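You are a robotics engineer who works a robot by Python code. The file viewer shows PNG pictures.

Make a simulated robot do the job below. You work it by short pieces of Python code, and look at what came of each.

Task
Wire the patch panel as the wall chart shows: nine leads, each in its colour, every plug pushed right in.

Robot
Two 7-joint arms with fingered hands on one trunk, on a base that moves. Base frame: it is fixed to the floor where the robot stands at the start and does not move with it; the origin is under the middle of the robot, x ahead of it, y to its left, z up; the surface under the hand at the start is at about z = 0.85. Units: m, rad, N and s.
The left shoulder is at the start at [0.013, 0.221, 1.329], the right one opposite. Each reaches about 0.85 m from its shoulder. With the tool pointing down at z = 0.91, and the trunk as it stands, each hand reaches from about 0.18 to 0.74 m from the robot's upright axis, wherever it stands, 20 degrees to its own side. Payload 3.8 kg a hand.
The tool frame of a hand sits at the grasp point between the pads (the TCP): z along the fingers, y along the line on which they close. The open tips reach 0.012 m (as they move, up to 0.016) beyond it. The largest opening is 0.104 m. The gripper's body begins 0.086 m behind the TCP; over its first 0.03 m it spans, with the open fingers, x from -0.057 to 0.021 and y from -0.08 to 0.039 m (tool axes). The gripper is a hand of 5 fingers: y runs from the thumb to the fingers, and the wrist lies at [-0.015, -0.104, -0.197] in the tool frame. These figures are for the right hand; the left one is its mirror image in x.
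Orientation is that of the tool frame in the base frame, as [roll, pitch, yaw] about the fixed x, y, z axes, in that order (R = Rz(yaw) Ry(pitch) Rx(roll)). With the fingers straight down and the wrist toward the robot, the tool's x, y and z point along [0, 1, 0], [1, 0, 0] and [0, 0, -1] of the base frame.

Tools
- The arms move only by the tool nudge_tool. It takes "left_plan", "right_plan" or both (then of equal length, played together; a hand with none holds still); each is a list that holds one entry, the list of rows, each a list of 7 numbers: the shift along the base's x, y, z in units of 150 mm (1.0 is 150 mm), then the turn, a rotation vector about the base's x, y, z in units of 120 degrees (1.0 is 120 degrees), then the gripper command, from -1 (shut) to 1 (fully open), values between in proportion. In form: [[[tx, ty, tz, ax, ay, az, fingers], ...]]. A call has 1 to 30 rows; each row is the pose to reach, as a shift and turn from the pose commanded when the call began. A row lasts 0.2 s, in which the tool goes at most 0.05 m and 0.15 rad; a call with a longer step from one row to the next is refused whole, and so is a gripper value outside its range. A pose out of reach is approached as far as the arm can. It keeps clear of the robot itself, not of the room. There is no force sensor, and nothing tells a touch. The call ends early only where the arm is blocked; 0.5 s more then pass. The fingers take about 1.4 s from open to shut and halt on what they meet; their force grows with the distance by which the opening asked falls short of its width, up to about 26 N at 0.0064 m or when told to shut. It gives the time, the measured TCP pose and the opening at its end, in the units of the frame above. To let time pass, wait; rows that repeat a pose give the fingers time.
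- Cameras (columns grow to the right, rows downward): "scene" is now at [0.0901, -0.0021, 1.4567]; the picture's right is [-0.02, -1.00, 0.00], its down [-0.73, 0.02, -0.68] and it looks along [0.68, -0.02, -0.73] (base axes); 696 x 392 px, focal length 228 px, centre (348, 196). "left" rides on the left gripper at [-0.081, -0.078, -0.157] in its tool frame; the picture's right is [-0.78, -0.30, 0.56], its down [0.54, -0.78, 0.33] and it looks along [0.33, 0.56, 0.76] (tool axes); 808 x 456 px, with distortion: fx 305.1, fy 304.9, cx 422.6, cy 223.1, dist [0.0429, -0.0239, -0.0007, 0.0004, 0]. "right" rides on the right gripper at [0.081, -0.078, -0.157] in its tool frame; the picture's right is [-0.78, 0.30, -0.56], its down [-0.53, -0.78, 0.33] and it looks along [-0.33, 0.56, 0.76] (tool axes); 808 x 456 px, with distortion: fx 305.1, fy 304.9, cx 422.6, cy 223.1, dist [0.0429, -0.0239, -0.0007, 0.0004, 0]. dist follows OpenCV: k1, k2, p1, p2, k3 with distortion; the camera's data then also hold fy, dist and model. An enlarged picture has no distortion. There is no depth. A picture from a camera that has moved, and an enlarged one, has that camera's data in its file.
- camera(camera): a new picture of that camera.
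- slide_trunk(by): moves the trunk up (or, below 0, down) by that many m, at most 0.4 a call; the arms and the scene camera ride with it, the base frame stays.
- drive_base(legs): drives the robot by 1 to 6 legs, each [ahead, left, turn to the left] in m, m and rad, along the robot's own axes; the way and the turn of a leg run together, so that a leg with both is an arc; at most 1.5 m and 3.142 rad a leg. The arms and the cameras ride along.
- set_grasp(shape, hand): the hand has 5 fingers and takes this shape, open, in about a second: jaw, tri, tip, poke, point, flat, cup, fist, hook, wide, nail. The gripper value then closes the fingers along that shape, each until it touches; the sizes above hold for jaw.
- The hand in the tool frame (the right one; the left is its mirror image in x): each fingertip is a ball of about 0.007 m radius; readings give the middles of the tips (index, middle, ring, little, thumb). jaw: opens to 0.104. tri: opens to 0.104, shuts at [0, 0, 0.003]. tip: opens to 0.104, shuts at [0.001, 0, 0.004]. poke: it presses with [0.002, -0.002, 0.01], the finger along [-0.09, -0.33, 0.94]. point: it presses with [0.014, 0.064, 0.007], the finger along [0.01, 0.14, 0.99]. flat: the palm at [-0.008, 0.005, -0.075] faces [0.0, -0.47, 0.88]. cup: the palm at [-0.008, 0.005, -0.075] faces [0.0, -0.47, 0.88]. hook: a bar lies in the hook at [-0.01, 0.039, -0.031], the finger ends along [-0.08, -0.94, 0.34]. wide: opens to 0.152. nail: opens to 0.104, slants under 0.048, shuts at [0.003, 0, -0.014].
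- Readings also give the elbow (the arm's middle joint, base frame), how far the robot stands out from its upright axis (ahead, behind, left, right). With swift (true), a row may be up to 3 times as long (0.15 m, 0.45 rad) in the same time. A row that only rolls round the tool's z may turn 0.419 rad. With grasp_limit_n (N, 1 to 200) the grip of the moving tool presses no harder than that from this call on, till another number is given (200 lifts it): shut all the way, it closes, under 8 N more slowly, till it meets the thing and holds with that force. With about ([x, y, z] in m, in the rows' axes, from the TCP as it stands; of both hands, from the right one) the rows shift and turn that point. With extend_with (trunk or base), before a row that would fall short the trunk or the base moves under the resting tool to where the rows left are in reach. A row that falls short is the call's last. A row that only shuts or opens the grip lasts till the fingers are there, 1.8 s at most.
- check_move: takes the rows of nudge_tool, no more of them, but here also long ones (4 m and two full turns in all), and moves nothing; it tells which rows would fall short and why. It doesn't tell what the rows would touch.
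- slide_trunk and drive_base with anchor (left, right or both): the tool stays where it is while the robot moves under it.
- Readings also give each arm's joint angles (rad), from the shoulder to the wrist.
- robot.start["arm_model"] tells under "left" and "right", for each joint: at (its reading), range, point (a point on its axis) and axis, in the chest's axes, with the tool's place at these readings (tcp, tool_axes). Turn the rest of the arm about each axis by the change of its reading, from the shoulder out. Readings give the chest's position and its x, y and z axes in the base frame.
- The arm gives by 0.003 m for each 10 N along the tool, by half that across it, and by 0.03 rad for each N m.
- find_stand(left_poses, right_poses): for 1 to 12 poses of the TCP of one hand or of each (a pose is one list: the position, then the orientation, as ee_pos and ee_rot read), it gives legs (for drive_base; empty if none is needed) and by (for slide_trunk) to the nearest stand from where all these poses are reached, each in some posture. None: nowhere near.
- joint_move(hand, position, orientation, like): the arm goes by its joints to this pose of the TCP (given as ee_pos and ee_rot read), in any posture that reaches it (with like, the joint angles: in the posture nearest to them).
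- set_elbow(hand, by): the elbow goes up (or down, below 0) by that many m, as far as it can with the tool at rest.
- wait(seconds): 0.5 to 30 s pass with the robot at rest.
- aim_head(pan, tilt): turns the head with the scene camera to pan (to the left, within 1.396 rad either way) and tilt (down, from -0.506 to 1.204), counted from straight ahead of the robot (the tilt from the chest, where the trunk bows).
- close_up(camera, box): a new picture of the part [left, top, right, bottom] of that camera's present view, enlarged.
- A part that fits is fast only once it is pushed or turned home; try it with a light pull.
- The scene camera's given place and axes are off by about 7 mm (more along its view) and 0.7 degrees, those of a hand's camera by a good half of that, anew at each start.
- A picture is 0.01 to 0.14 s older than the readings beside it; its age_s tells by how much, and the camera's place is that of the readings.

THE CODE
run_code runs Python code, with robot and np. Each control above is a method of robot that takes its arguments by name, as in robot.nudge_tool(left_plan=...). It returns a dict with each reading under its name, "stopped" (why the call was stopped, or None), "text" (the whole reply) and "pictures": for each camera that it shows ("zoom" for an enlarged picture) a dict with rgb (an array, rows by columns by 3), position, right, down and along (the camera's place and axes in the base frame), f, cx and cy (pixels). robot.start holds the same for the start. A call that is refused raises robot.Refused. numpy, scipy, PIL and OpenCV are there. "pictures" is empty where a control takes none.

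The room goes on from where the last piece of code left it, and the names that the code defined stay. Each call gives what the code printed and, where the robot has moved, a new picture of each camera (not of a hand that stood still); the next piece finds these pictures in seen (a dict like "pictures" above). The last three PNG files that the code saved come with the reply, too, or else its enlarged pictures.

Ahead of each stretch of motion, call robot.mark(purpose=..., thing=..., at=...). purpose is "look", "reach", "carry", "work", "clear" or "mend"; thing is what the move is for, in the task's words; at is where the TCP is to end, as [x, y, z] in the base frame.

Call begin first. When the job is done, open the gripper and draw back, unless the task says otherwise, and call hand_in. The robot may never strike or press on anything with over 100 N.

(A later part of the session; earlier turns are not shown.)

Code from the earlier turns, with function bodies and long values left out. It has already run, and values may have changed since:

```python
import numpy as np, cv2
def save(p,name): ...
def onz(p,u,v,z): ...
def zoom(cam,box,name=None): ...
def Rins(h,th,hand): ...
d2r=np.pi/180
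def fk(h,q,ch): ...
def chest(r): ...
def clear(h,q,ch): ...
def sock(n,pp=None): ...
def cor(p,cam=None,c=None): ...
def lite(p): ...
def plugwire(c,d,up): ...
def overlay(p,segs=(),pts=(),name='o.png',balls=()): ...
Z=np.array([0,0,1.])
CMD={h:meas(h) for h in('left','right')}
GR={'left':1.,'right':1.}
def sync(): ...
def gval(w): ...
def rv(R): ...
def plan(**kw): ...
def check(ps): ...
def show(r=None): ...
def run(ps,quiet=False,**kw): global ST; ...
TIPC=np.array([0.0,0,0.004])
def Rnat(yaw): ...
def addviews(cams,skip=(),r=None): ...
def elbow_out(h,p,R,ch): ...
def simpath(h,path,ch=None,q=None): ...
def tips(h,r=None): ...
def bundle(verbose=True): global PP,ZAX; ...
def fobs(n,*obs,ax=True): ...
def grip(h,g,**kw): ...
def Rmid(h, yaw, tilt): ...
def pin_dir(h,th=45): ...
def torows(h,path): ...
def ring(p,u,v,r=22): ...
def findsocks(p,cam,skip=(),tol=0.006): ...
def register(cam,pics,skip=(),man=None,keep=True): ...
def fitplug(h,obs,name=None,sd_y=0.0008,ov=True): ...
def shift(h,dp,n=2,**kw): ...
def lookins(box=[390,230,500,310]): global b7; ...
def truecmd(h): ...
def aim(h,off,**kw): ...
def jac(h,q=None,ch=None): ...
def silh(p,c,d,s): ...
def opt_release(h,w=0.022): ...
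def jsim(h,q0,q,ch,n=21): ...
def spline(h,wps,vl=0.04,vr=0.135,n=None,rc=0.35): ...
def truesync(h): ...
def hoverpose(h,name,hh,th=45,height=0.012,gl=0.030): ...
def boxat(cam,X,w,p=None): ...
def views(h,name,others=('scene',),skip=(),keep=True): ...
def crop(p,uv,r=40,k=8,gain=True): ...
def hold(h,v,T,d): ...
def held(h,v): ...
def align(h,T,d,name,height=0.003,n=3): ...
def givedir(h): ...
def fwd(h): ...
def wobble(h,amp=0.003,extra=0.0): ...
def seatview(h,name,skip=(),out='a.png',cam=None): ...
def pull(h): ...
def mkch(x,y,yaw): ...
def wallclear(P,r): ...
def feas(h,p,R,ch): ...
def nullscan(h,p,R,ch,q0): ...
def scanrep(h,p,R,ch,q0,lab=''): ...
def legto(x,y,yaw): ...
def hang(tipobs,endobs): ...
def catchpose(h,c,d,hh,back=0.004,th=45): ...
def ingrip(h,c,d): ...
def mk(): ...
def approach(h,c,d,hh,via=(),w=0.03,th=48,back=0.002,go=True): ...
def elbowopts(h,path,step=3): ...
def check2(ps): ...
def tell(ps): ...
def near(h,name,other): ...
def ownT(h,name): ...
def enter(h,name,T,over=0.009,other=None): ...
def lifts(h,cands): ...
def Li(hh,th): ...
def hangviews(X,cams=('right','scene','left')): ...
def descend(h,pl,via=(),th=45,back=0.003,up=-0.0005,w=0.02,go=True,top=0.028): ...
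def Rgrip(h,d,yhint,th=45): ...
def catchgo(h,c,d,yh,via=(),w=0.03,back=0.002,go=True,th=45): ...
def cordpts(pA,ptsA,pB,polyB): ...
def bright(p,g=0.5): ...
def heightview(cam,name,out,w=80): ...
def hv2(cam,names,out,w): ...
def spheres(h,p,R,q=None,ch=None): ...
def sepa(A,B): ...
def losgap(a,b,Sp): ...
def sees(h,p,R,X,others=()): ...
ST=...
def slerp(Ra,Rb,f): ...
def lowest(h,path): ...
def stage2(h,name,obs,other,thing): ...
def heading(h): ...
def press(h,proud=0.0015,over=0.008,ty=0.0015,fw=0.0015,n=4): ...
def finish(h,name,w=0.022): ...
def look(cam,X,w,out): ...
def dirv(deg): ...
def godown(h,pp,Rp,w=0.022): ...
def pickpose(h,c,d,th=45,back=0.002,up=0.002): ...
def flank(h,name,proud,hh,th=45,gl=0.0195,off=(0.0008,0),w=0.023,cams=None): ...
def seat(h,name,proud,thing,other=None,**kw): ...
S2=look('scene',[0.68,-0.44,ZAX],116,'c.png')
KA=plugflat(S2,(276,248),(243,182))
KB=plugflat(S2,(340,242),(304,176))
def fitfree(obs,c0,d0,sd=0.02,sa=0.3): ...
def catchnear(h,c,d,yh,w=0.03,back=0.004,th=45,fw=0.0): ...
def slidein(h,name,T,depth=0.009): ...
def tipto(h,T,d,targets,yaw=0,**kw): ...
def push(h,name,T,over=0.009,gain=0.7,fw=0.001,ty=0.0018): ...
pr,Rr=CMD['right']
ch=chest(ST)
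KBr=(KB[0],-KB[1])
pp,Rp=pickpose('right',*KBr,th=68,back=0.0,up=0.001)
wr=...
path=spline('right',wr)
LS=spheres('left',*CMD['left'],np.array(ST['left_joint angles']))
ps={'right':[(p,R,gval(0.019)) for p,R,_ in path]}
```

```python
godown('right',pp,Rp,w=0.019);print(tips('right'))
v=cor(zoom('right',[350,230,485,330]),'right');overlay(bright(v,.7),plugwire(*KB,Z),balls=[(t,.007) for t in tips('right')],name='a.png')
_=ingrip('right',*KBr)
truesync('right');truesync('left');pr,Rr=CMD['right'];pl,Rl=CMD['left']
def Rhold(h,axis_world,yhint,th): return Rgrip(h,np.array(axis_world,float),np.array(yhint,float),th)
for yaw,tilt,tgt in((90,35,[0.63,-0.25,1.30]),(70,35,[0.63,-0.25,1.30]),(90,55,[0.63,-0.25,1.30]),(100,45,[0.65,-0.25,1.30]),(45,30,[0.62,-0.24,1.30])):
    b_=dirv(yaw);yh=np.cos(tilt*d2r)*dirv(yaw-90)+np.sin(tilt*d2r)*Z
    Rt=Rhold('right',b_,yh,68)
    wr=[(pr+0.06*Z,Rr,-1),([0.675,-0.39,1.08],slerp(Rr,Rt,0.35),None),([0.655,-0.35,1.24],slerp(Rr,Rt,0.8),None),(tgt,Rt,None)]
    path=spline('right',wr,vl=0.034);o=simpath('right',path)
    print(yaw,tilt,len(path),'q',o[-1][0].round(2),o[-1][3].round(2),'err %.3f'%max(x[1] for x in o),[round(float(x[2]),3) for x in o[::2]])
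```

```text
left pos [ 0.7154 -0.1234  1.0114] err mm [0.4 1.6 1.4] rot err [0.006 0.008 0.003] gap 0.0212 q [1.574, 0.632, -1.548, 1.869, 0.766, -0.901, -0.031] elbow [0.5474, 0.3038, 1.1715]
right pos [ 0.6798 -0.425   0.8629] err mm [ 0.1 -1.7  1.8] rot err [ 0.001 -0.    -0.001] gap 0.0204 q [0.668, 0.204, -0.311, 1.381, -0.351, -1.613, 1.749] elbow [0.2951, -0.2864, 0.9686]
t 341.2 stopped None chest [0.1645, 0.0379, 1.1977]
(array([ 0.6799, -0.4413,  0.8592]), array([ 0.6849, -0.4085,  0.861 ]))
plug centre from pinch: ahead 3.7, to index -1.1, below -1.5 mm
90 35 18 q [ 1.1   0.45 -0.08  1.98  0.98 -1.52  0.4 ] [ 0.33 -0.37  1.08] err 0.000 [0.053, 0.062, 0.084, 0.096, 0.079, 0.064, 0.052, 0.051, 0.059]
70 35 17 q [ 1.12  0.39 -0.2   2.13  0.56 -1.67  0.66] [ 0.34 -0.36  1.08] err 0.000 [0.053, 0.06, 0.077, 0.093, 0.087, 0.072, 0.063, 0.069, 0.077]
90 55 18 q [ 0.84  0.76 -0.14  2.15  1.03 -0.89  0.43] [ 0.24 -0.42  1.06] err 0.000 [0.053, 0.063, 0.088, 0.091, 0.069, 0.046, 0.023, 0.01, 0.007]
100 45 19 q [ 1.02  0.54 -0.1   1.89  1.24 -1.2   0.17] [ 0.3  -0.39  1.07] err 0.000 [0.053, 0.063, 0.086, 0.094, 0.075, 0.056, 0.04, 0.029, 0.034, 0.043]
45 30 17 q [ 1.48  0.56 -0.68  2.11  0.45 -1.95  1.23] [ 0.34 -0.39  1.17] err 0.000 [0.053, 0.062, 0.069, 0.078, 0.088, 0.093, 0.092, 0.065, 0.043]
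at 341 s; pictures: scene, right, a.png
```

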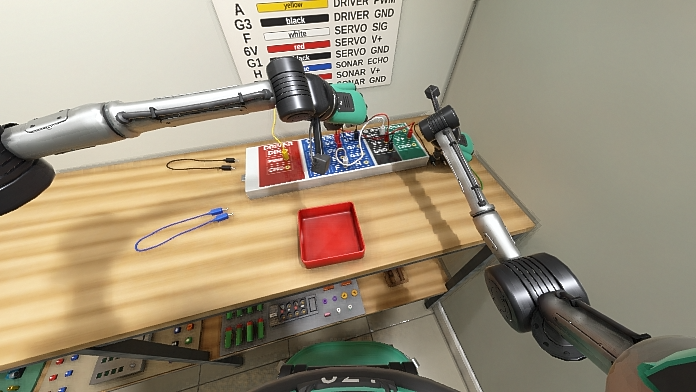

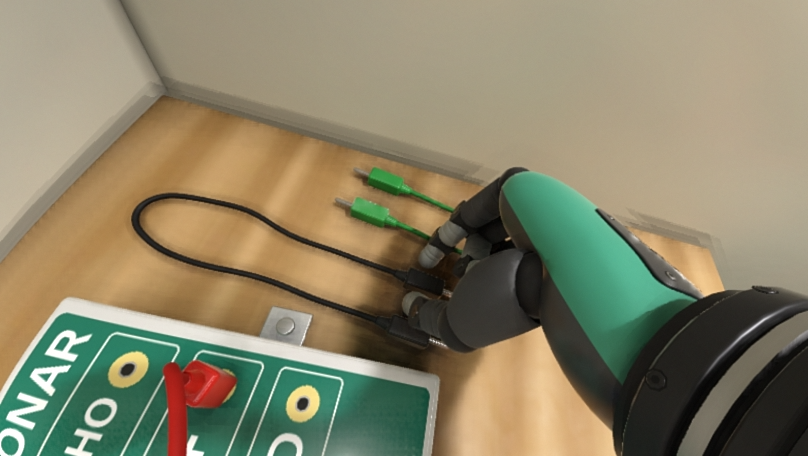

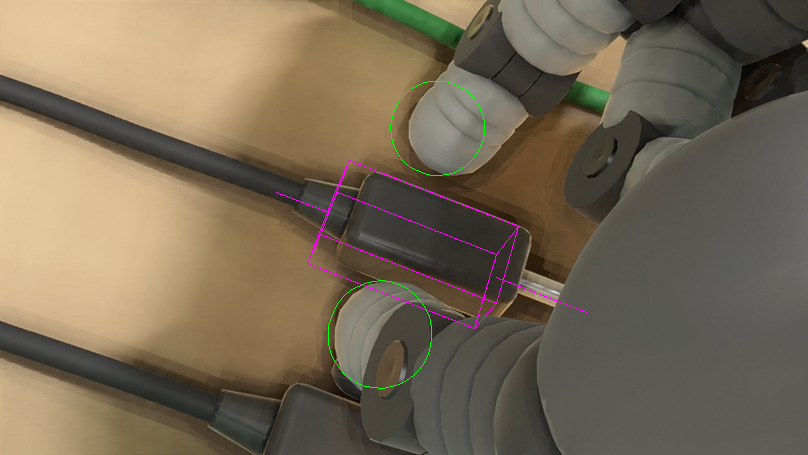

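```python
yaw,tilt,tgt=75,35,np.array([0.635,-0.255,1.30])
Rt=Rhold('right',dirv(yaw),np.cos(tilt*d2r)*dirv(yaw-90)+np.sin(tilt*d2r)*Z,68)
wr=[(pr+0.06*Z,Rr,-1),([0.675,-0.405,1.08],slerp(Rr,Rt,0.35),None),([0.655,-0.375,1.25],slerp(Rr,Rt,0.8),None),(tgt,Rt,None)]
p1=pr-0.0015*Z
pR=[(p1,Rr,-1),(pr+0.002*Z,Rr,-1)]+[(p,R,-1) for p,R,_ in spline('right',wr,vl=0.03)]
pL=spline('left',[([0.565,-0.185,0.975],Li(0,45),gval(0.03))],n=len(pR))
ps={'left':pL,'right':pR};oL=simpath('left',pL);oR=simpath('right',pR)
print([round(float(sepa(spheres('left',*a[:2],x[0]),spheres('right',*b[:2],y[0]))),3) for a,b,x,y in zip(pL,pR,oL,oR)]);print(lowest('left',pL))
if tell(ps):
    run({'right':[(p1,Rr,GR['right']),(p1,Rr,-1)]},grasp_limit_n=14,quiet=True);print(tips('right'),ST['right_fingertips'][0],ST['right_fingertips'][4])
    robot.mark(purpose='carry',thing='second black lead, lifted so that its other plug hangs free',at=list(map(float,tgt)))
    run(ps);print(ST['right_fingertips'][0],ST['right_fingertips'][4])
    save(bright(zoom('right',[350,230,485,330]),.7),'a.png')
```

```text
[0.095, 0.089, 0.084, 0.083, 0.08, 0.082, 0.089, 0.1, 0.114, 0.132, 0.151, 0.172, 0.182, 0.195, 0.211, 0.214, 0.201, 0.186, 0.17, 0.154, 0.145]
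[0.113, 0.111, 0.109, 0.108, 0.106, 0.104, 0.135, 0.133, 0.131, 0.113, 0.112, 0.11, 0.108, 0.106, 0.12, 0.118, 0.116, 0.114, 0.113, 0.111, 0.11]
every row is in reach
left 21 rows | sim err 0.000 clear 0.119 at 11 [0.5557 0.2698 1.1513] end q [ 1.46  0.35 -1.62  2.08  0.4  -1.27  0.34] elbow [0.5544 0.2266 1.1354]
right 21 rows | sim err 0.000 clear 0.051 at 15 [ 0.3035 -0.3824  1.0539] end q [ 1.11  0.42 -0.16  2.08  0.67 -1.6   0.59] elbow [ 0.3377 -0.3662  1.0787]
(array([ 0.6806, -0.4349,  0.8594]), array([ 0.6853, -0.4128,  0.8599])) [0.0009, 0.0105, 0.0032] [0.0013, -0.0121, 0.0028]
left pos [ 0.5625 -0.1835  0.9747] err mm [-2.5  1.5 -0.3] rot err [0.003 0.006 0.004] gap 0.0281 q [1.463, 0.356, -1.614, 2.08, 0.415, -1.274, 0.339] elbow [0.5539, 0.2275, 1.1361]
right pos [ 0.6364 -0.2539  1.3003] err mm [1.4 1.1 0.3] rot err [ 0.003  0.001 -0.003] gap 0.008 q [1.121, 0.415, -0.168, 2.075, 0.667, -1.6, 0.6] elbow [0.3364, -0.3651, 1.0793]
t 347.3 stopped None chest [0.1635, 0.038, 1.1959]
[0.0022, 0.0105, 0.0036] [0.0013, -0.0121, 0.0028]
at 348 s; pictures: scene, right, left, a.png
```

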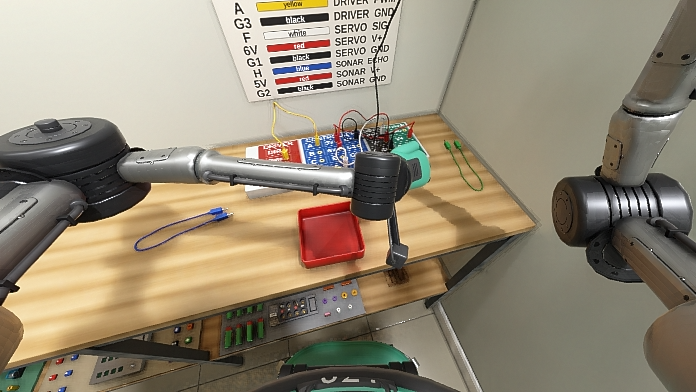

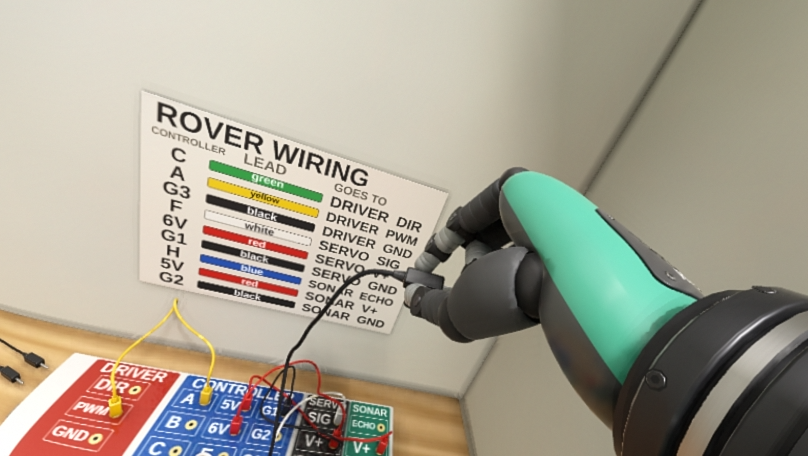

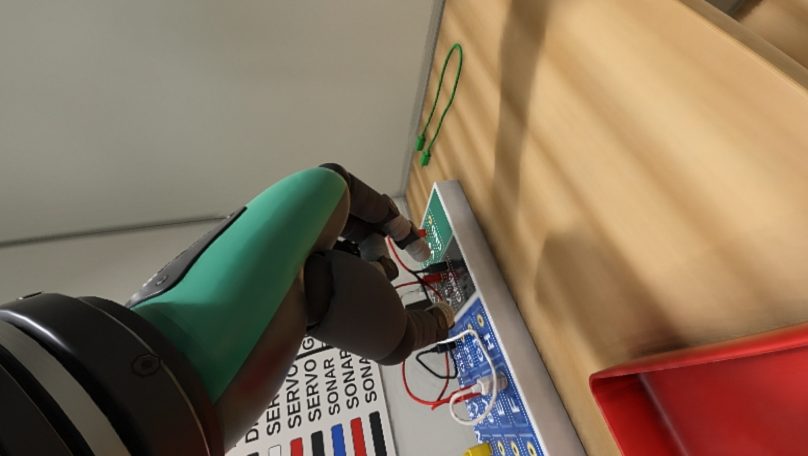

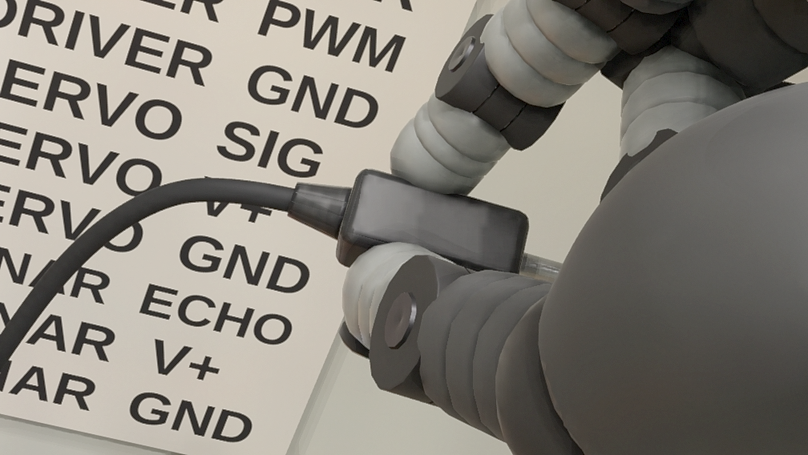

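```python
X0=np.array([0.645,-0.195,0.985])
Lz=look('left',X0,150,'a.png');Rz=look('right',X0,150,'b.png');S=look('scene',X0+0.05*Z,116,'c.png')
```

```text
left [[], ['B', 'H'], ['NGND']] dx [-0.2 -0.2 -0.2  0.2  0.7  0.3] rms mm 0.02
right [['B'], ['DIR', 'DGND', 'B', 'C', 'E', 'ECHO'], ['ECHO']] dx [-0.7 -0.2  0.4 -0.1  0.6  2.2] rms mm 0.032
scene [['E', 'ECHO'], ['B', 'C', 'ECHO'], ['E', 'ECHO']] dx [ 0.5  0.1 -0.6  0.4 -0.7 -0.3] rms mm 0.071
at 353 s; pictures: a.png, b.png, c.png
```

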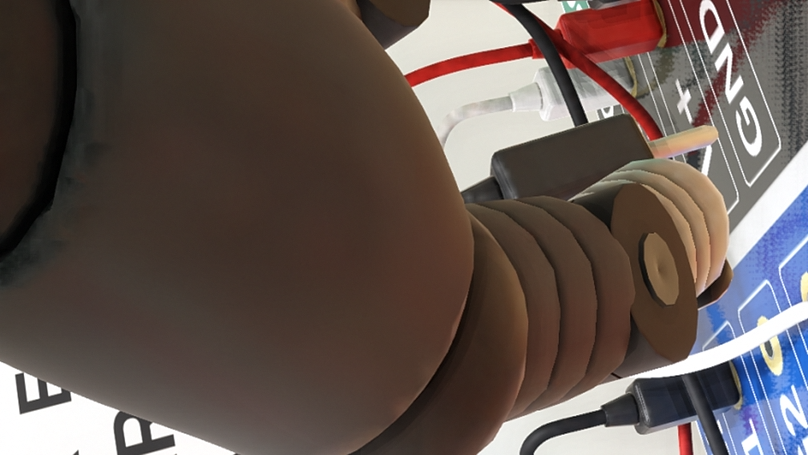

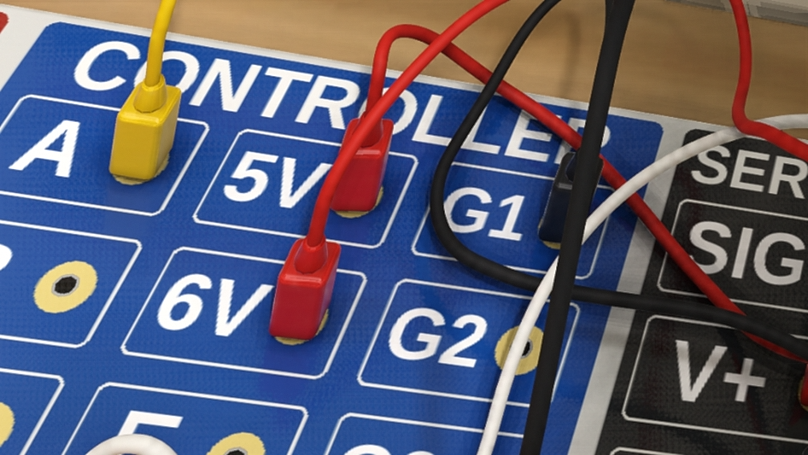

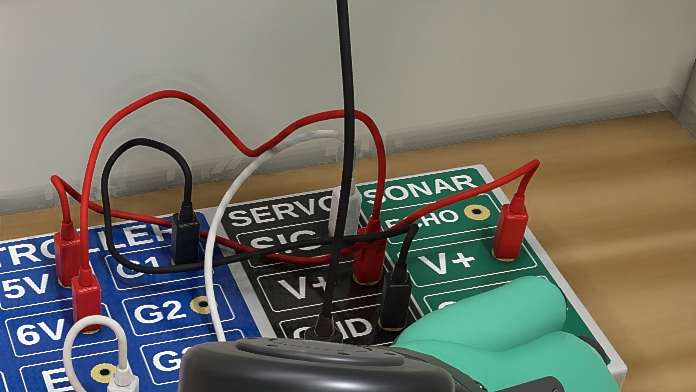

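```python
X0=np.array([0.645,-0.195,0.975])
Lz=look('left',X0-0.008*Z,135,'a.png');S=look('scene',X0+0.025*Z,60,'b.png');save(bright(S,.7),'b.png')
Lz2=look('left',X0-0.008*Z,135,'c.png')
```

```text
left [[], ['B', 'H'], ['NGND']] dx [-0.2 -0.2 -0.3  0.2  0.6  0.2] rms mm 0.019
scene [['ECHO'], ['B', 'C'], ['E', 'ECHO']] dx [ 0.2  0.  -0.4  0.4 -0.3 -0.1] rms mm 0.041
left [[], ['B', 'H'], ['NGND']] dx [-0.2 -0.2 -0.2  0.1  0.6  0.3] rms mm 0.017
at 356 s; pictures: a.png, b.png, c.png
```

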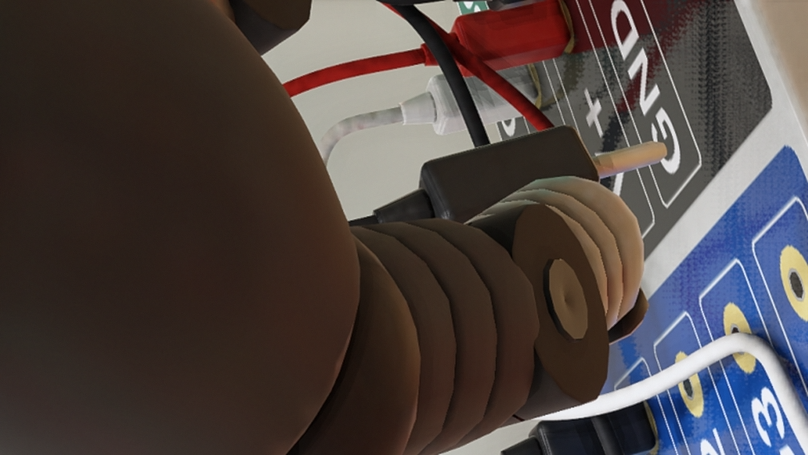

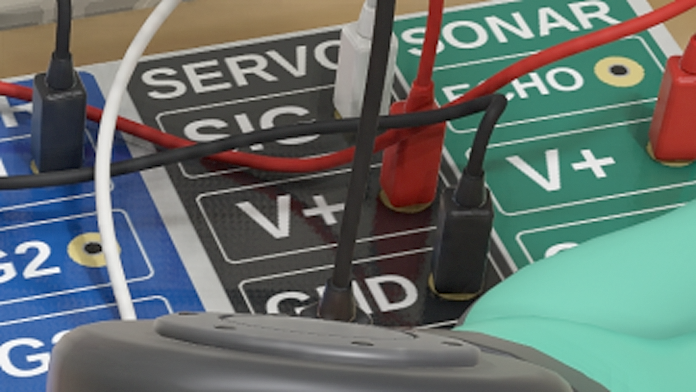

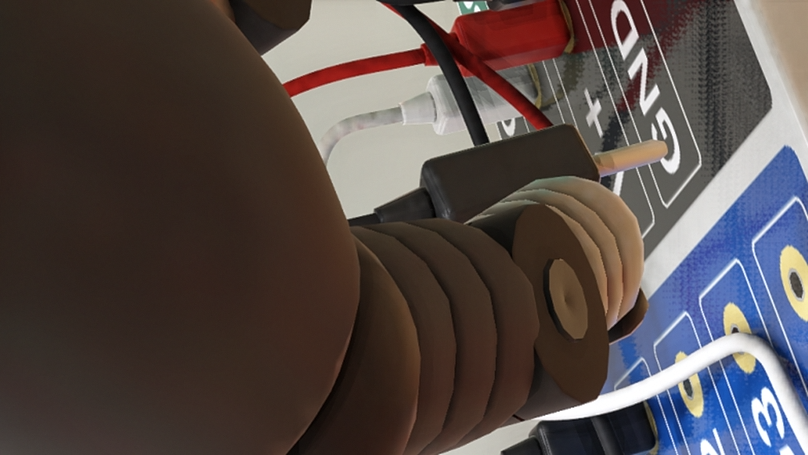

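```python
c,d=fitfree([(Lz2,0.0003,(667,148)),(Lz2,0.014,(596,165)),(Lz2,0.048,(379,224)),(S,0.048,(339,283))],X0,-Z)
truesync('left');R=Rgrip('left',d,dirv(-95));hv=R[:,2]-(R[:,2]@d)*d;hv/=np.linalg.norm(hv);pc=c-0.004*d-R@TIPC
ps=plan(left=[(pc-0.024*hv,R,gval(0.032))],vl=0.03)
if tell(ps):
    robot.mark(purpose='reach',thing='hanging plug of the second black lead',at=list(map(float,pc)))
    run(ps);Lz=look('left',c,110,'a.png');overlay(bright(Lz,.65),plugwire(c,d,R[:,1]),name='a.png');save(bright(Lz,.6),'b.png')
```

```text
res [ 1.8 -1.  -2.9  1.4  1.2  0.2  0.7  0.   0.7 -0.4 -1.4  0.1  0.1] [ 0.6585 -0.2023  0.9464] [-0.0309 -0.0163 -0.9994]
every row is in reach
left 4 rows | sim err 0.000 clear 0.125 at 3 [0.5537 0.2439 1.1344] end q [ 1.46  0.41 -1.62  1.87  0.5  -0.95  0.17] elbow [0.5537 0.2439 1.1344]
left pos [ 0.6315 -0.1987  0.9548] err mm [-0.4  1.1  0.8] rot err [0.002 0.002 0.004] gap 0.0307 q [1.457, 0.415, -1.62, 1.878, 0.496, -0.949, 0.175] elbow [0.5529, 0.2455, 1.1362]
right pos [ 0.6364 -0.2538  1.3002] err mm [1.4 1.2 0.2] rot err [ 0.003 -0.001 -0.005] gap 0.0104 q [1.114, 0.415, -0.168, 2.077, 0.667, -1.597, 0.599] elbow [0.3379, -0.3679, 1.0796]
t 356.9 stopped None chest [0.163, 0.0379, 1.1983]
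left [[], ['H'], ['NGND']] dx [-0.6 -0.3  1.5 -0.2 -0.3  0.2] rms mm 0.019
at 357 s; pictures: scene, left, a.png, b.png
```

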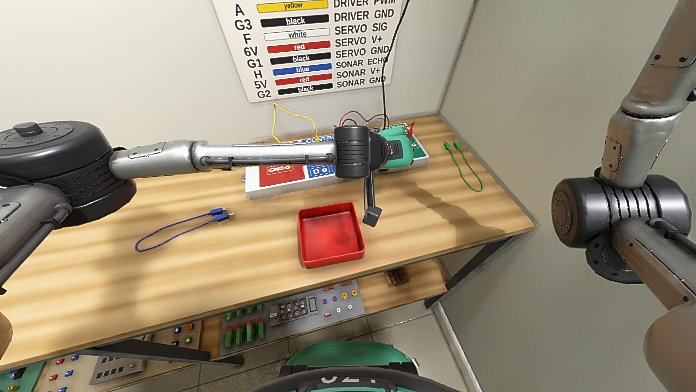

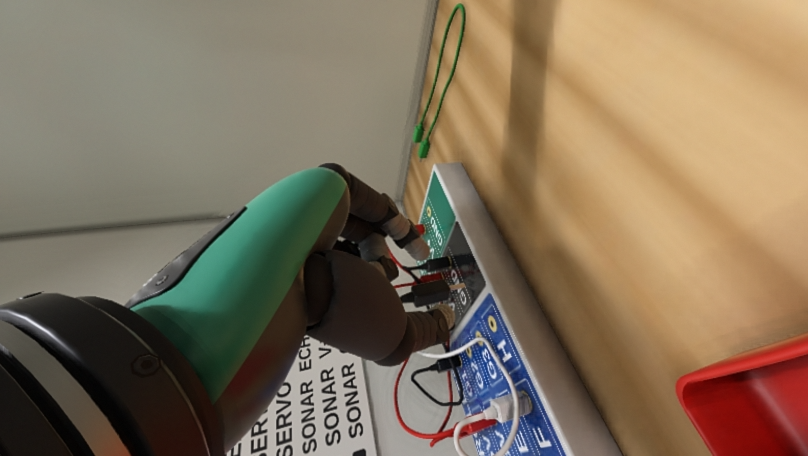

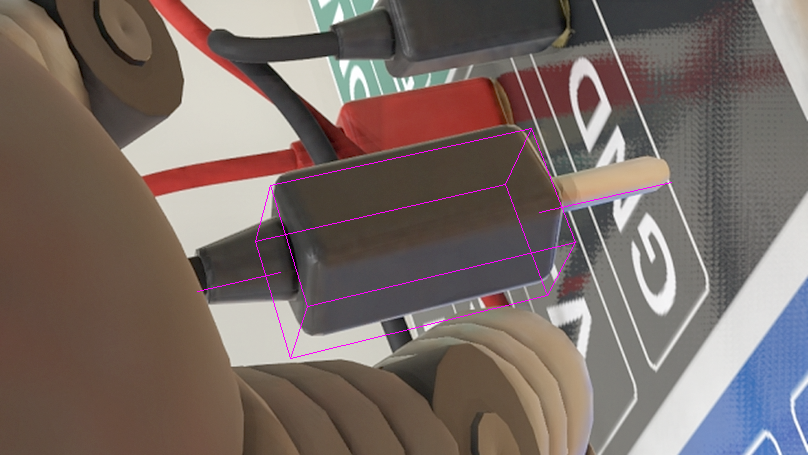

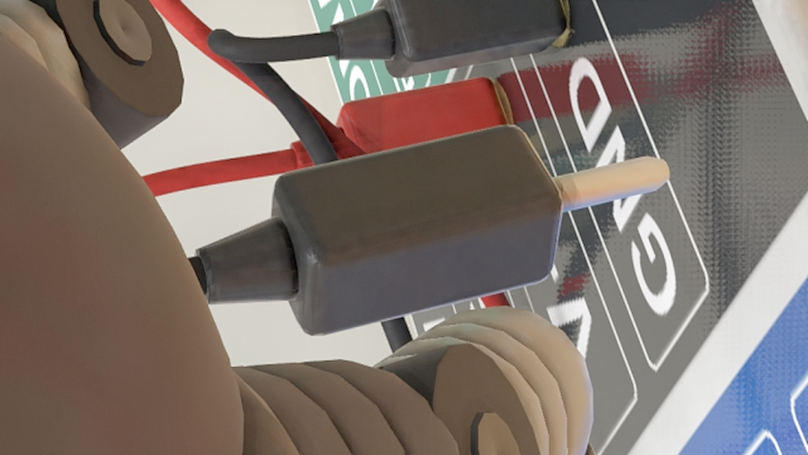

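```python
c,d=fitfree([(Lz2,0.0003,(667,148)),(Lz2,0.048,(379,224)),(S,0.048,(339,283)),(Lz,0.0003,(670,170)),(Lz,0.014,(548,196)),(Lz,0.048,(201,275))],c,-Z)
overlay(bright(Lz,.65),plugwire(c,d,dirv(15-90)),name='b.png')
v=catchnear('left',c,d,dirv(13-90),w=0.03,fw=0.0005)
overlay(bright(v,.65),plugwire(c,d,dirv(15-90)),balls=[(t,.007) for t in tips('left')],name='a.png')
```

```text
res [ 2.5 -3.3  0.9 -1.4  2.5  1.2  0.1  1.2 -2.4  2.7 -1.5  3.4 -0.1 -0.   0.   0.   0.2] [ 0.6574 -0.2025  0.9465] [-0.0466 -0.0141 -0.9988]
every row is in reach
left 7 rows | sim err 0.000 clear 0.126 at 0 [0.5526 0.2355 1.1333] end q [ 1.43  0.26 -1.58  1.72  0.43 -1.21  0.36] elbow [0.5487 0.1989 1.128 ]
left pos [ 0.6559 -0.203   0.9526] err mm [ 0.5 -0.1 -0.8] rot err [0.001 0.002 0.002] gap 0.0294 q [1.443, 0.258, -1.588, 1.726, 0.442, -1.215, 0.367] elbow [0.5497, 0.2, 1.1305]
right pos [ 0.6363 -0.2541  1.3001] err mm [1.3 0.9 0.1] rot err [ 0.003 -0.001 -0.005] gap 0.0104 q [1.121, 0.415, -0.168, 2.075, 0.667, -1.6, 0.6] elbow [0.3367, -0.3681, 1.0798]
t 358.6 stopped None chest [0.1634, 0.0367, 1.1957]
plug centre from pinch: ahead -0.6, to index 0.1, below 3.6 mm
at 359 s; pictures: scene, left, b.png, a.png
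```

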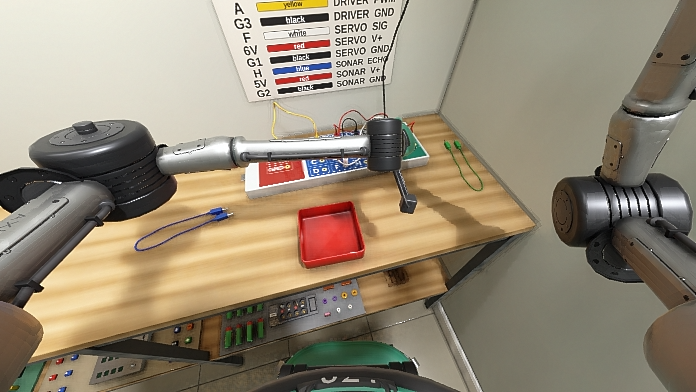

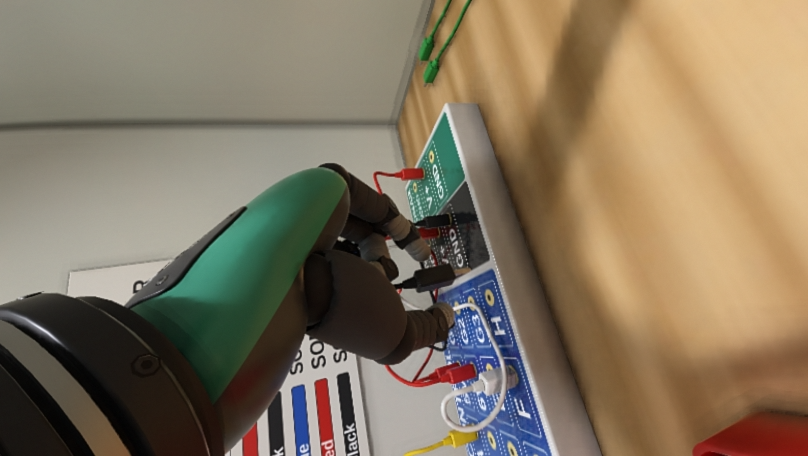

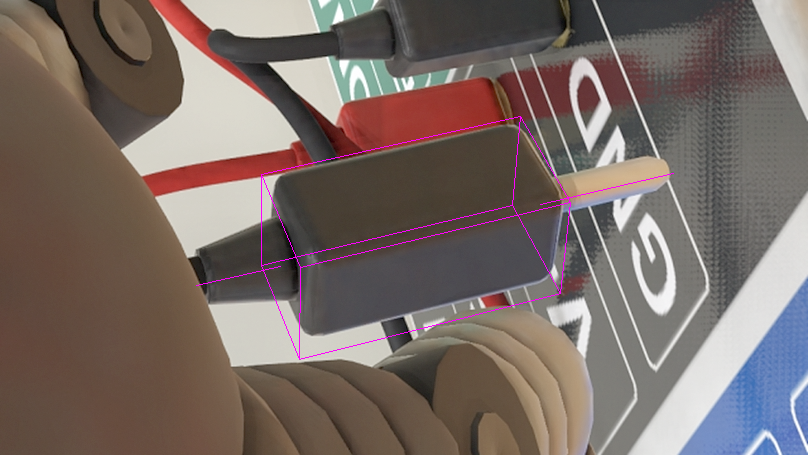

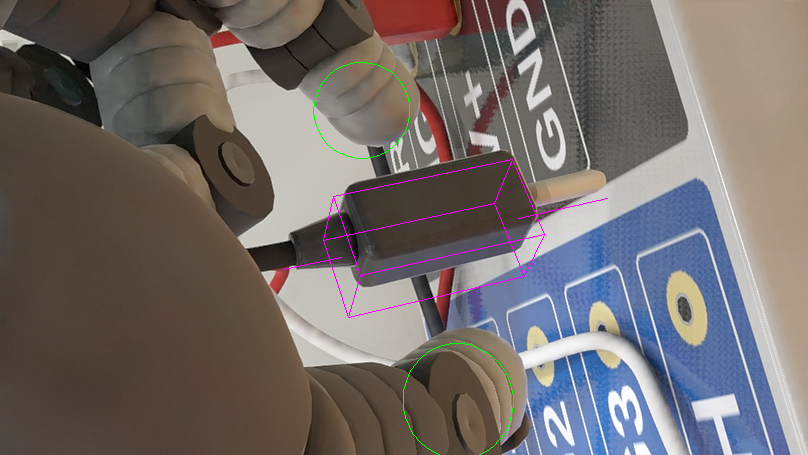

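```python
Lz3=look('left',c,100,'a.png');save(bright(Lz3,.6),'a.png')
S3=look('scene',c+0.12*Z,116,'b.png')
c2,d2=fitfree([(v,0.0003,(606,180)),(v,0.048,(294,251))],c,d,sd=0.005,sa=0.02);_=ingrip('left',c2,d2)
```

```text
left [[], ['B', 'H'], ['ECHO', 'NGND']] dx [-0.9  0.8 -1.1 -1.2 -1.1 -1.2] rms mm 0.011
scene [[], ['DGND', 'C', 'D'], []] dx [ 0.1 -0.2 -0.4 -0.4 -0.5  1.3] rms mm 0.073
res [ 0.3  0.1 -0.2 -0.1  0.6 -0.6 -0.5  0.5 -0.1] [ 0.6603 -0.2055  0.9439] [-0.0438 -0.0239 -0.9988]
plug centre from pinch: ahead 1.7, to index 3.7, below 6.1 mm
at 363 s; pictures: a.png, b.png
```

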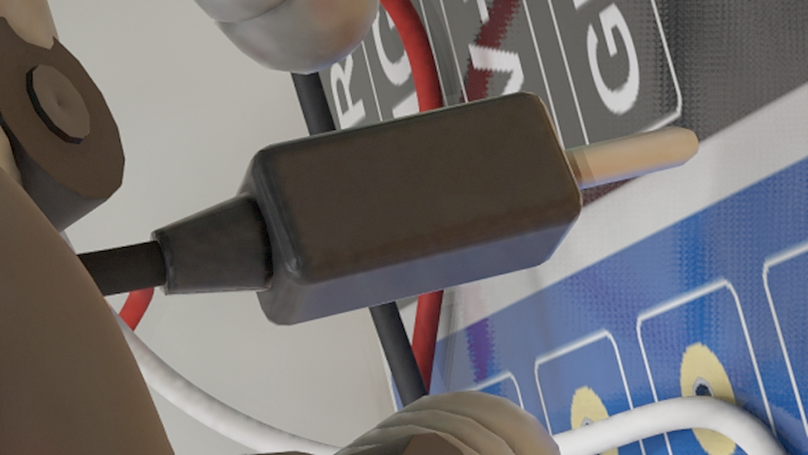

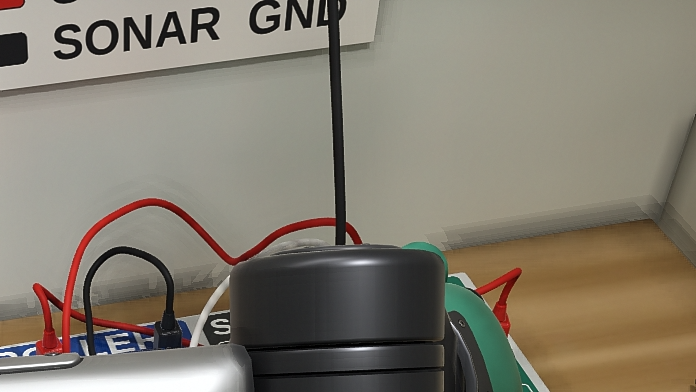

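```python
c3,d3=fitfree([(Lz3,0.0003,(698,140)),(Lz3,0.048,(161,262))],c,d,sd=0.005,sa=0.02);a3=ingrip('left',c3,d3)
a2=ingrip('left',c2,d2);ah=np.clip((a3[0]+a2[0])/2,0,0.003);truesync('left');pl,Rl=CMD['left']
pn=pl+ah*a2[3]+0.001*Rl[:,1]-0.001*Z
run({'left':[(pn,Rl,GR['left']),(pn,Rl,GR['left']),(pn,Rl,-1),(pn,Rl,-1)]},grasp_limit_n=14,quiet=True);print(ST['left_fingertips'][0],ST['left_fingertips'][4])
vL=cor(zoom('left',[360,230,495,330]),'left');save(bright(vL,.6),'a.png');save(bright(zoom('right',[350,230,485,330]),.7),'b.png')
```

```text
res [ 0.4  0.1 -0.4 -0.1  1.2 -0.5 -0.3  0.5 -0.3] [ 0.6636 -0.2047  0.945 ] [-0.0408 -0.0244 -0.9989]
plug centre from pinch: ahead 5.0, to index 3.7, below 4.9 mm
plug centre from pinch: ahead 1.7, to index 3.7, below 6.1 mm
[-0.0056, 0.0026, 0.003] [-0.0001, -0.0055, 0.0027]
at 369 s; pictures: scene, left, a.png, b.png
```

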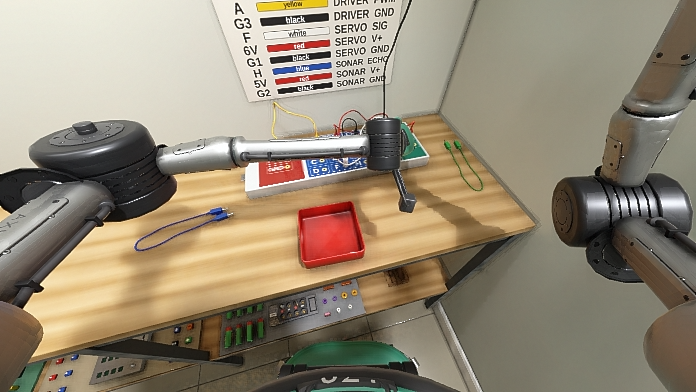

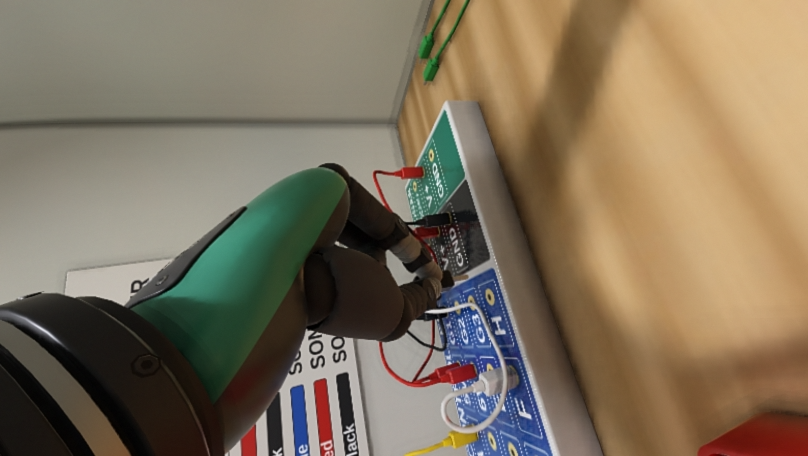

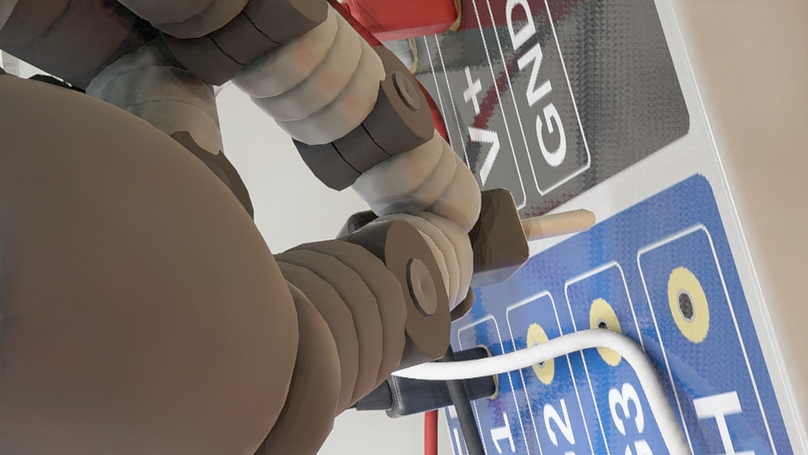

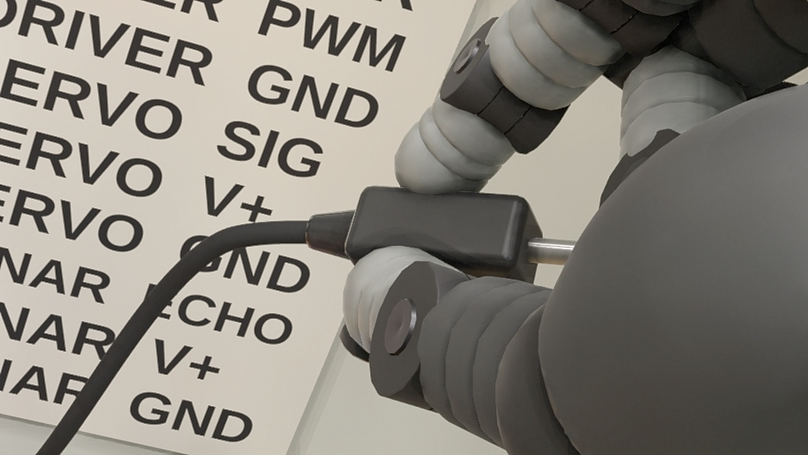

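```python
robot.mark(purpose='mend',thing='missed the hanging black plug',at=list(map(float,c)))
truesync('left');R2=Rins(8*d2r,55*d2r,'left');hv=dirv(8);g=gval(0.032)
pc=c-0.003*d-R2@TIPC
run({'left':[(CMD['left'][0]-0.004*hv,CMD['left'][1],g),(pc-0.008*hv,slerp(CMD['left'][1],R2,.5),g),(pc-0.006*hv,R2,g),(pc-0.003*hv,R2,g),(pc,R2,g)]})
Lz3=look('left',c,100,'a.png');save(bright(Lz3,.6),'a.png')
```

```text
left pos [ 0.6545 -0.2026  0.9488] err mm [ 0.2  0.3 -3. ] rot err [0.001 0.004 0.01 ] gap 0.0292 q [1.459, 0.253, -1.712, 1.775, 0.222, -1.223, 0.386] elbow [0.5487, 0.2012, 1.1287]
right pos [ 0.6364 -0.2539  1.3002] err mm [1.4 1.1 0.2] rot err [ 0.003 -0.001 -0.005] gap 0.0095 q [1.121, 0.415, -0.168, 2.075, 0.667, -1.6, 0.6] elbow [0.3367, -0.3681, 1.0798]
t 370.2 stopped None chest [0.1635, 0.0369, 1.1956]
left [[], ['B', 'H'], ['ECHO', 'NGND']] dx [ 0.4 -0.7 -0.1 -0.5  0.3 -1.4] rms mm 0.029
at 370 s; pictures: scene, left, a.png
```

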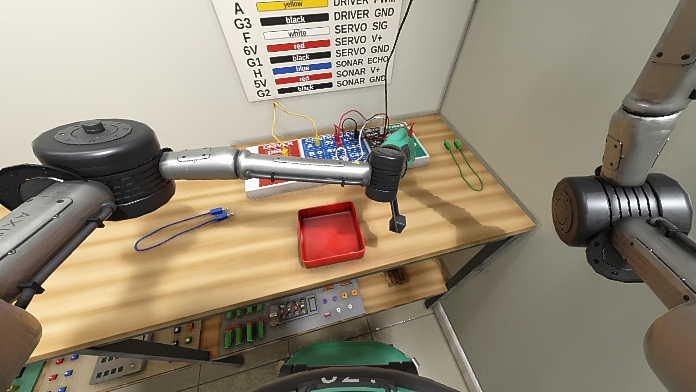

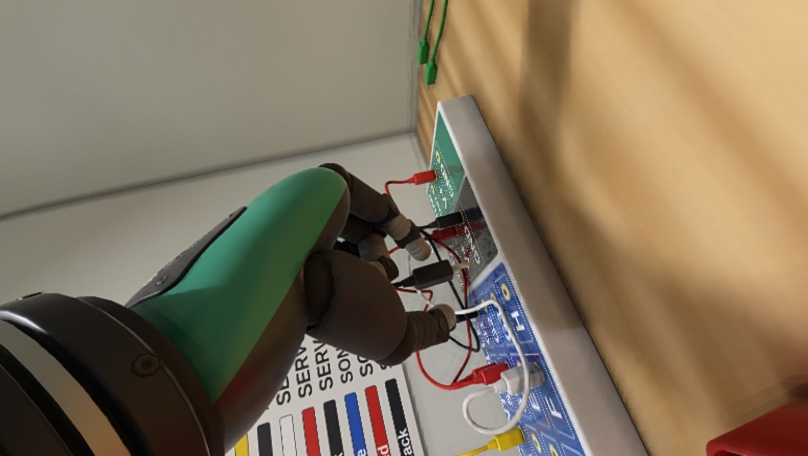

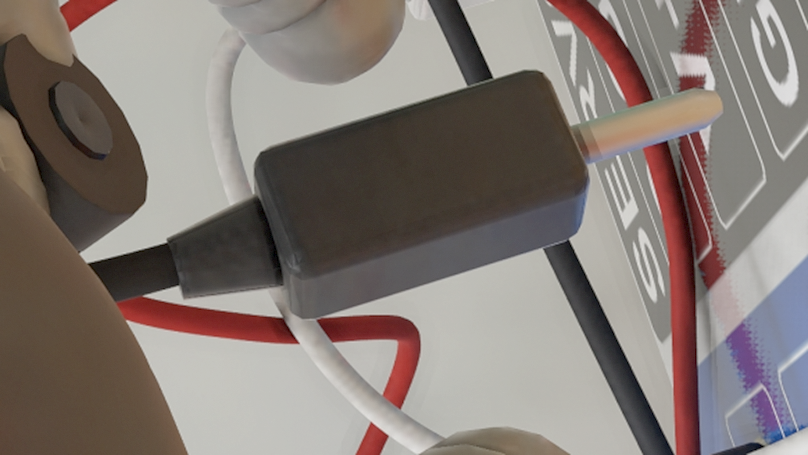

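```python
c3,d3=fitfree([(Lz3,0.0003,(722,101)),(Lz3,0.048,(176,268))],c,d,sd=0.008,sa=0.02);a3=ingrip('left',c3,d3)
Lz4=look('left',c,100,'a.png');overlay(bright(Lz4,.6),plugwire(c3,d3,R2[:,1]),balls=[(t,.007) for t in tips('left')],name='a.png')
S3=look('scene',c+0.12*Z,116,'b.png');overlay(S3,[(c3,c3+0.25*Z)],name='b.png')
```

```text
res [ 0.2 -0.2 -0.2  0.2  1.3 -0.8 -0.6 -0.5 -0.3] [ 0.6682 -0.2086  0.9421] [-0.0416 -0.0044 -0.9991]
plug centre from pinch: ahead 10.2, to index 8.3, below 4.3 mm
left [[], ['B', 'H'], ['ECHO', 'NGND']] dx [ 0.4 -0.7 -0.1 -0.5  0.3 -1.5] rms mm 0.032
scene [[], ['B'], ['E']] dx [ 0.2  0.1 -0.7  0.3 -0.3  0.3] rms mm 0.054
at 370 s; pictures: a.png, b.png
```

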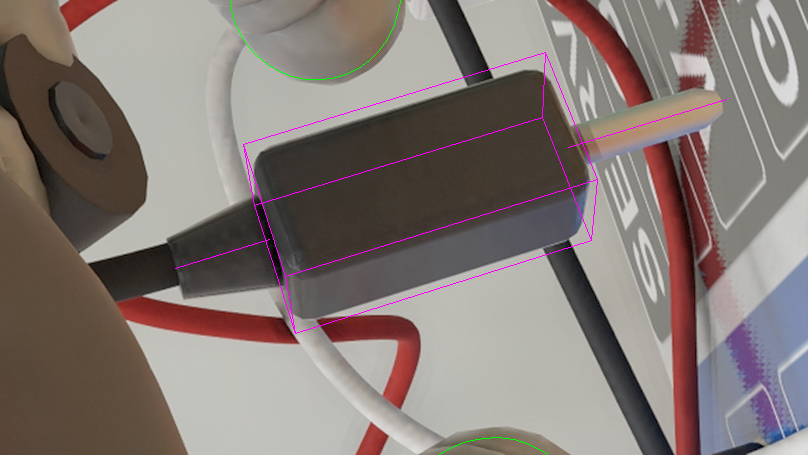

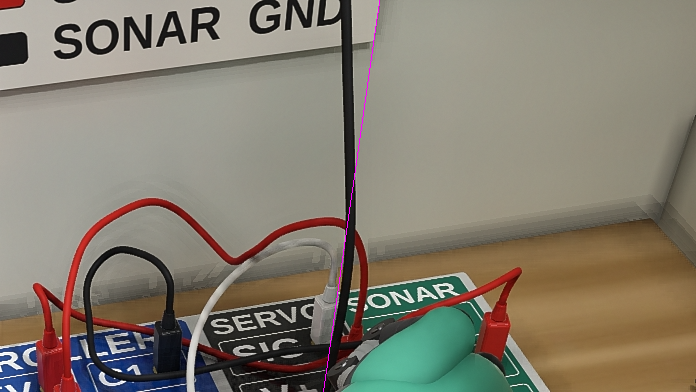

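```python
truesync('left');R2=Rgrip('left',d3,dirv(6-90),51);pc=c3-0.004*d3-R2@TIPC
run(plan(left=[(pc,R2,None)],n=3))
Lz4=look('left',c3,100,'a.png');overlay(bright(Lz4,.6),plugwire(c3,d3,R2[:,1]),balls=[(t,.007) for t in tips('left')],name='a.png');_=ingrip('left',c3,d3)
```

```text
left pos [ 0.6655 -0.2096  0.9486] err mm [ 0.2 -0.7 -0.1] rot err [0.005 0.002 0.011] gap 0.0292 q [1.466, 0.274, -1.662, 1.724, 0.36, -1.112, 0.319] elbow [0.5499, 0.2046, 1.1326]
right pos [ 0.6365 -0.2539  1.3001] err mm [1.5 1.1 0.1] rot err [ 0.003 -0.001 -0.005] gap 0.0095 q [1.121, 0.415, -0.168, 2.075, 0.667, -1.6, 0.6] elbow [0.3367, -0.3681, 1.0798]
t 371.3 stopped None chest [0.1636, 0.0369, 1.1956]
left [[], ['H'], ['ECHO', 'NGND']] dx [-0.3  0.4 -1.   0.  -2.1  1.2] rms mm 0.042
plug centre from pinch: ahead 0.6, to index -0.3, below 4.2 mm
at 371 s; pictures: scene, left, a.png
```

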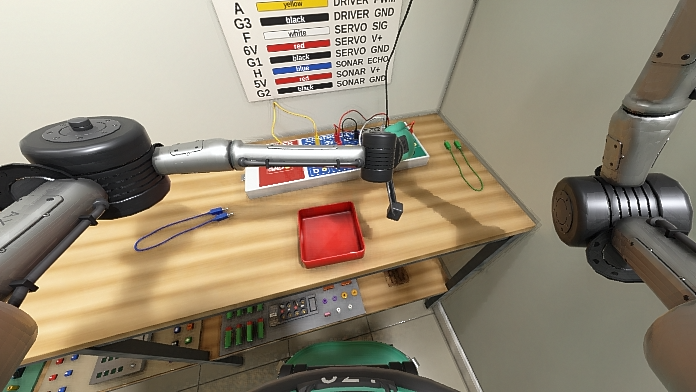

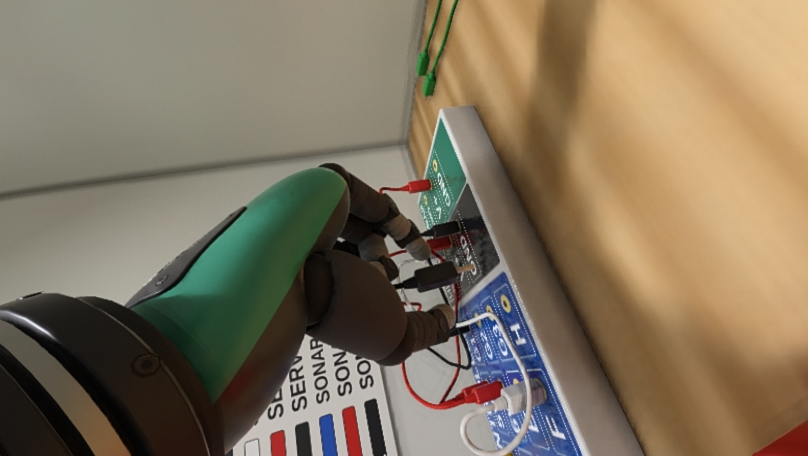

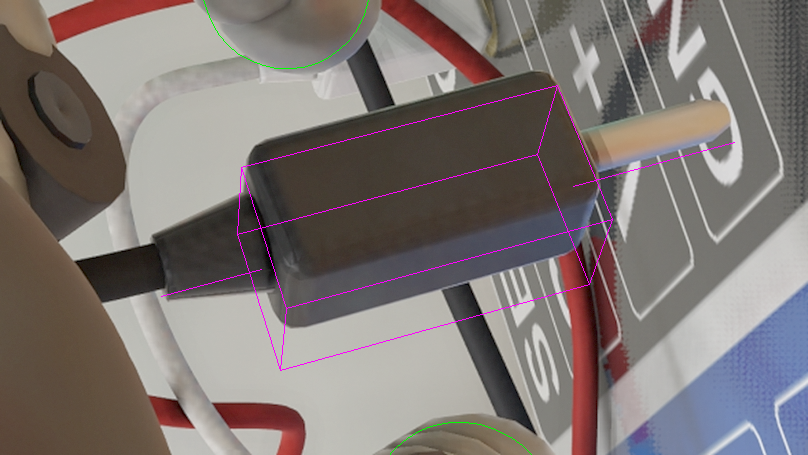

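```python
c4,d4=fitfree([(Lz4,0.0003,(731,114)),(Lz4,0.048,(160,266))],c3,d3,sd=0.008,sa=0.02);a4=ingrip('left',c4,d4)
truesync('left');pl,Rl=CMD['left'];pn=pl+np.clip(a4[0],-0.002,0.002)*a4[3]+0.6*a4[1]*Rl[:,1]
run({'left':[(pn,Rl,GR['left']),(pn,Rl,-1),(pn,Rl,-1)]},grasp_limit_n=14,quiet=True);print(ST['left_fingertips'][0],ST['left_fingertips'][4])
vL=cor(zoom('left',[360,230,495,330]),'left');save(bright(vL,.6),'a.png');save(bright(zoom('right',[350,230,485,330]),.7),'b.png')
```

```text
res [-0.   0.   0.  -0.  -0.2 -0.2 -0.   0.   0. ] [ 0.6666 -0.2105  0.9418] [-0.042  -0.0051 -0.9991]
plug centre from pinch: ahead -1.1, to index 1.4, below 4.6 mm
[-0.0004, 0.009, 0.0042] [0.0006, -0.0117, 0.0035]
at 374 s; pictures: scene, left, a.png, b.png
```

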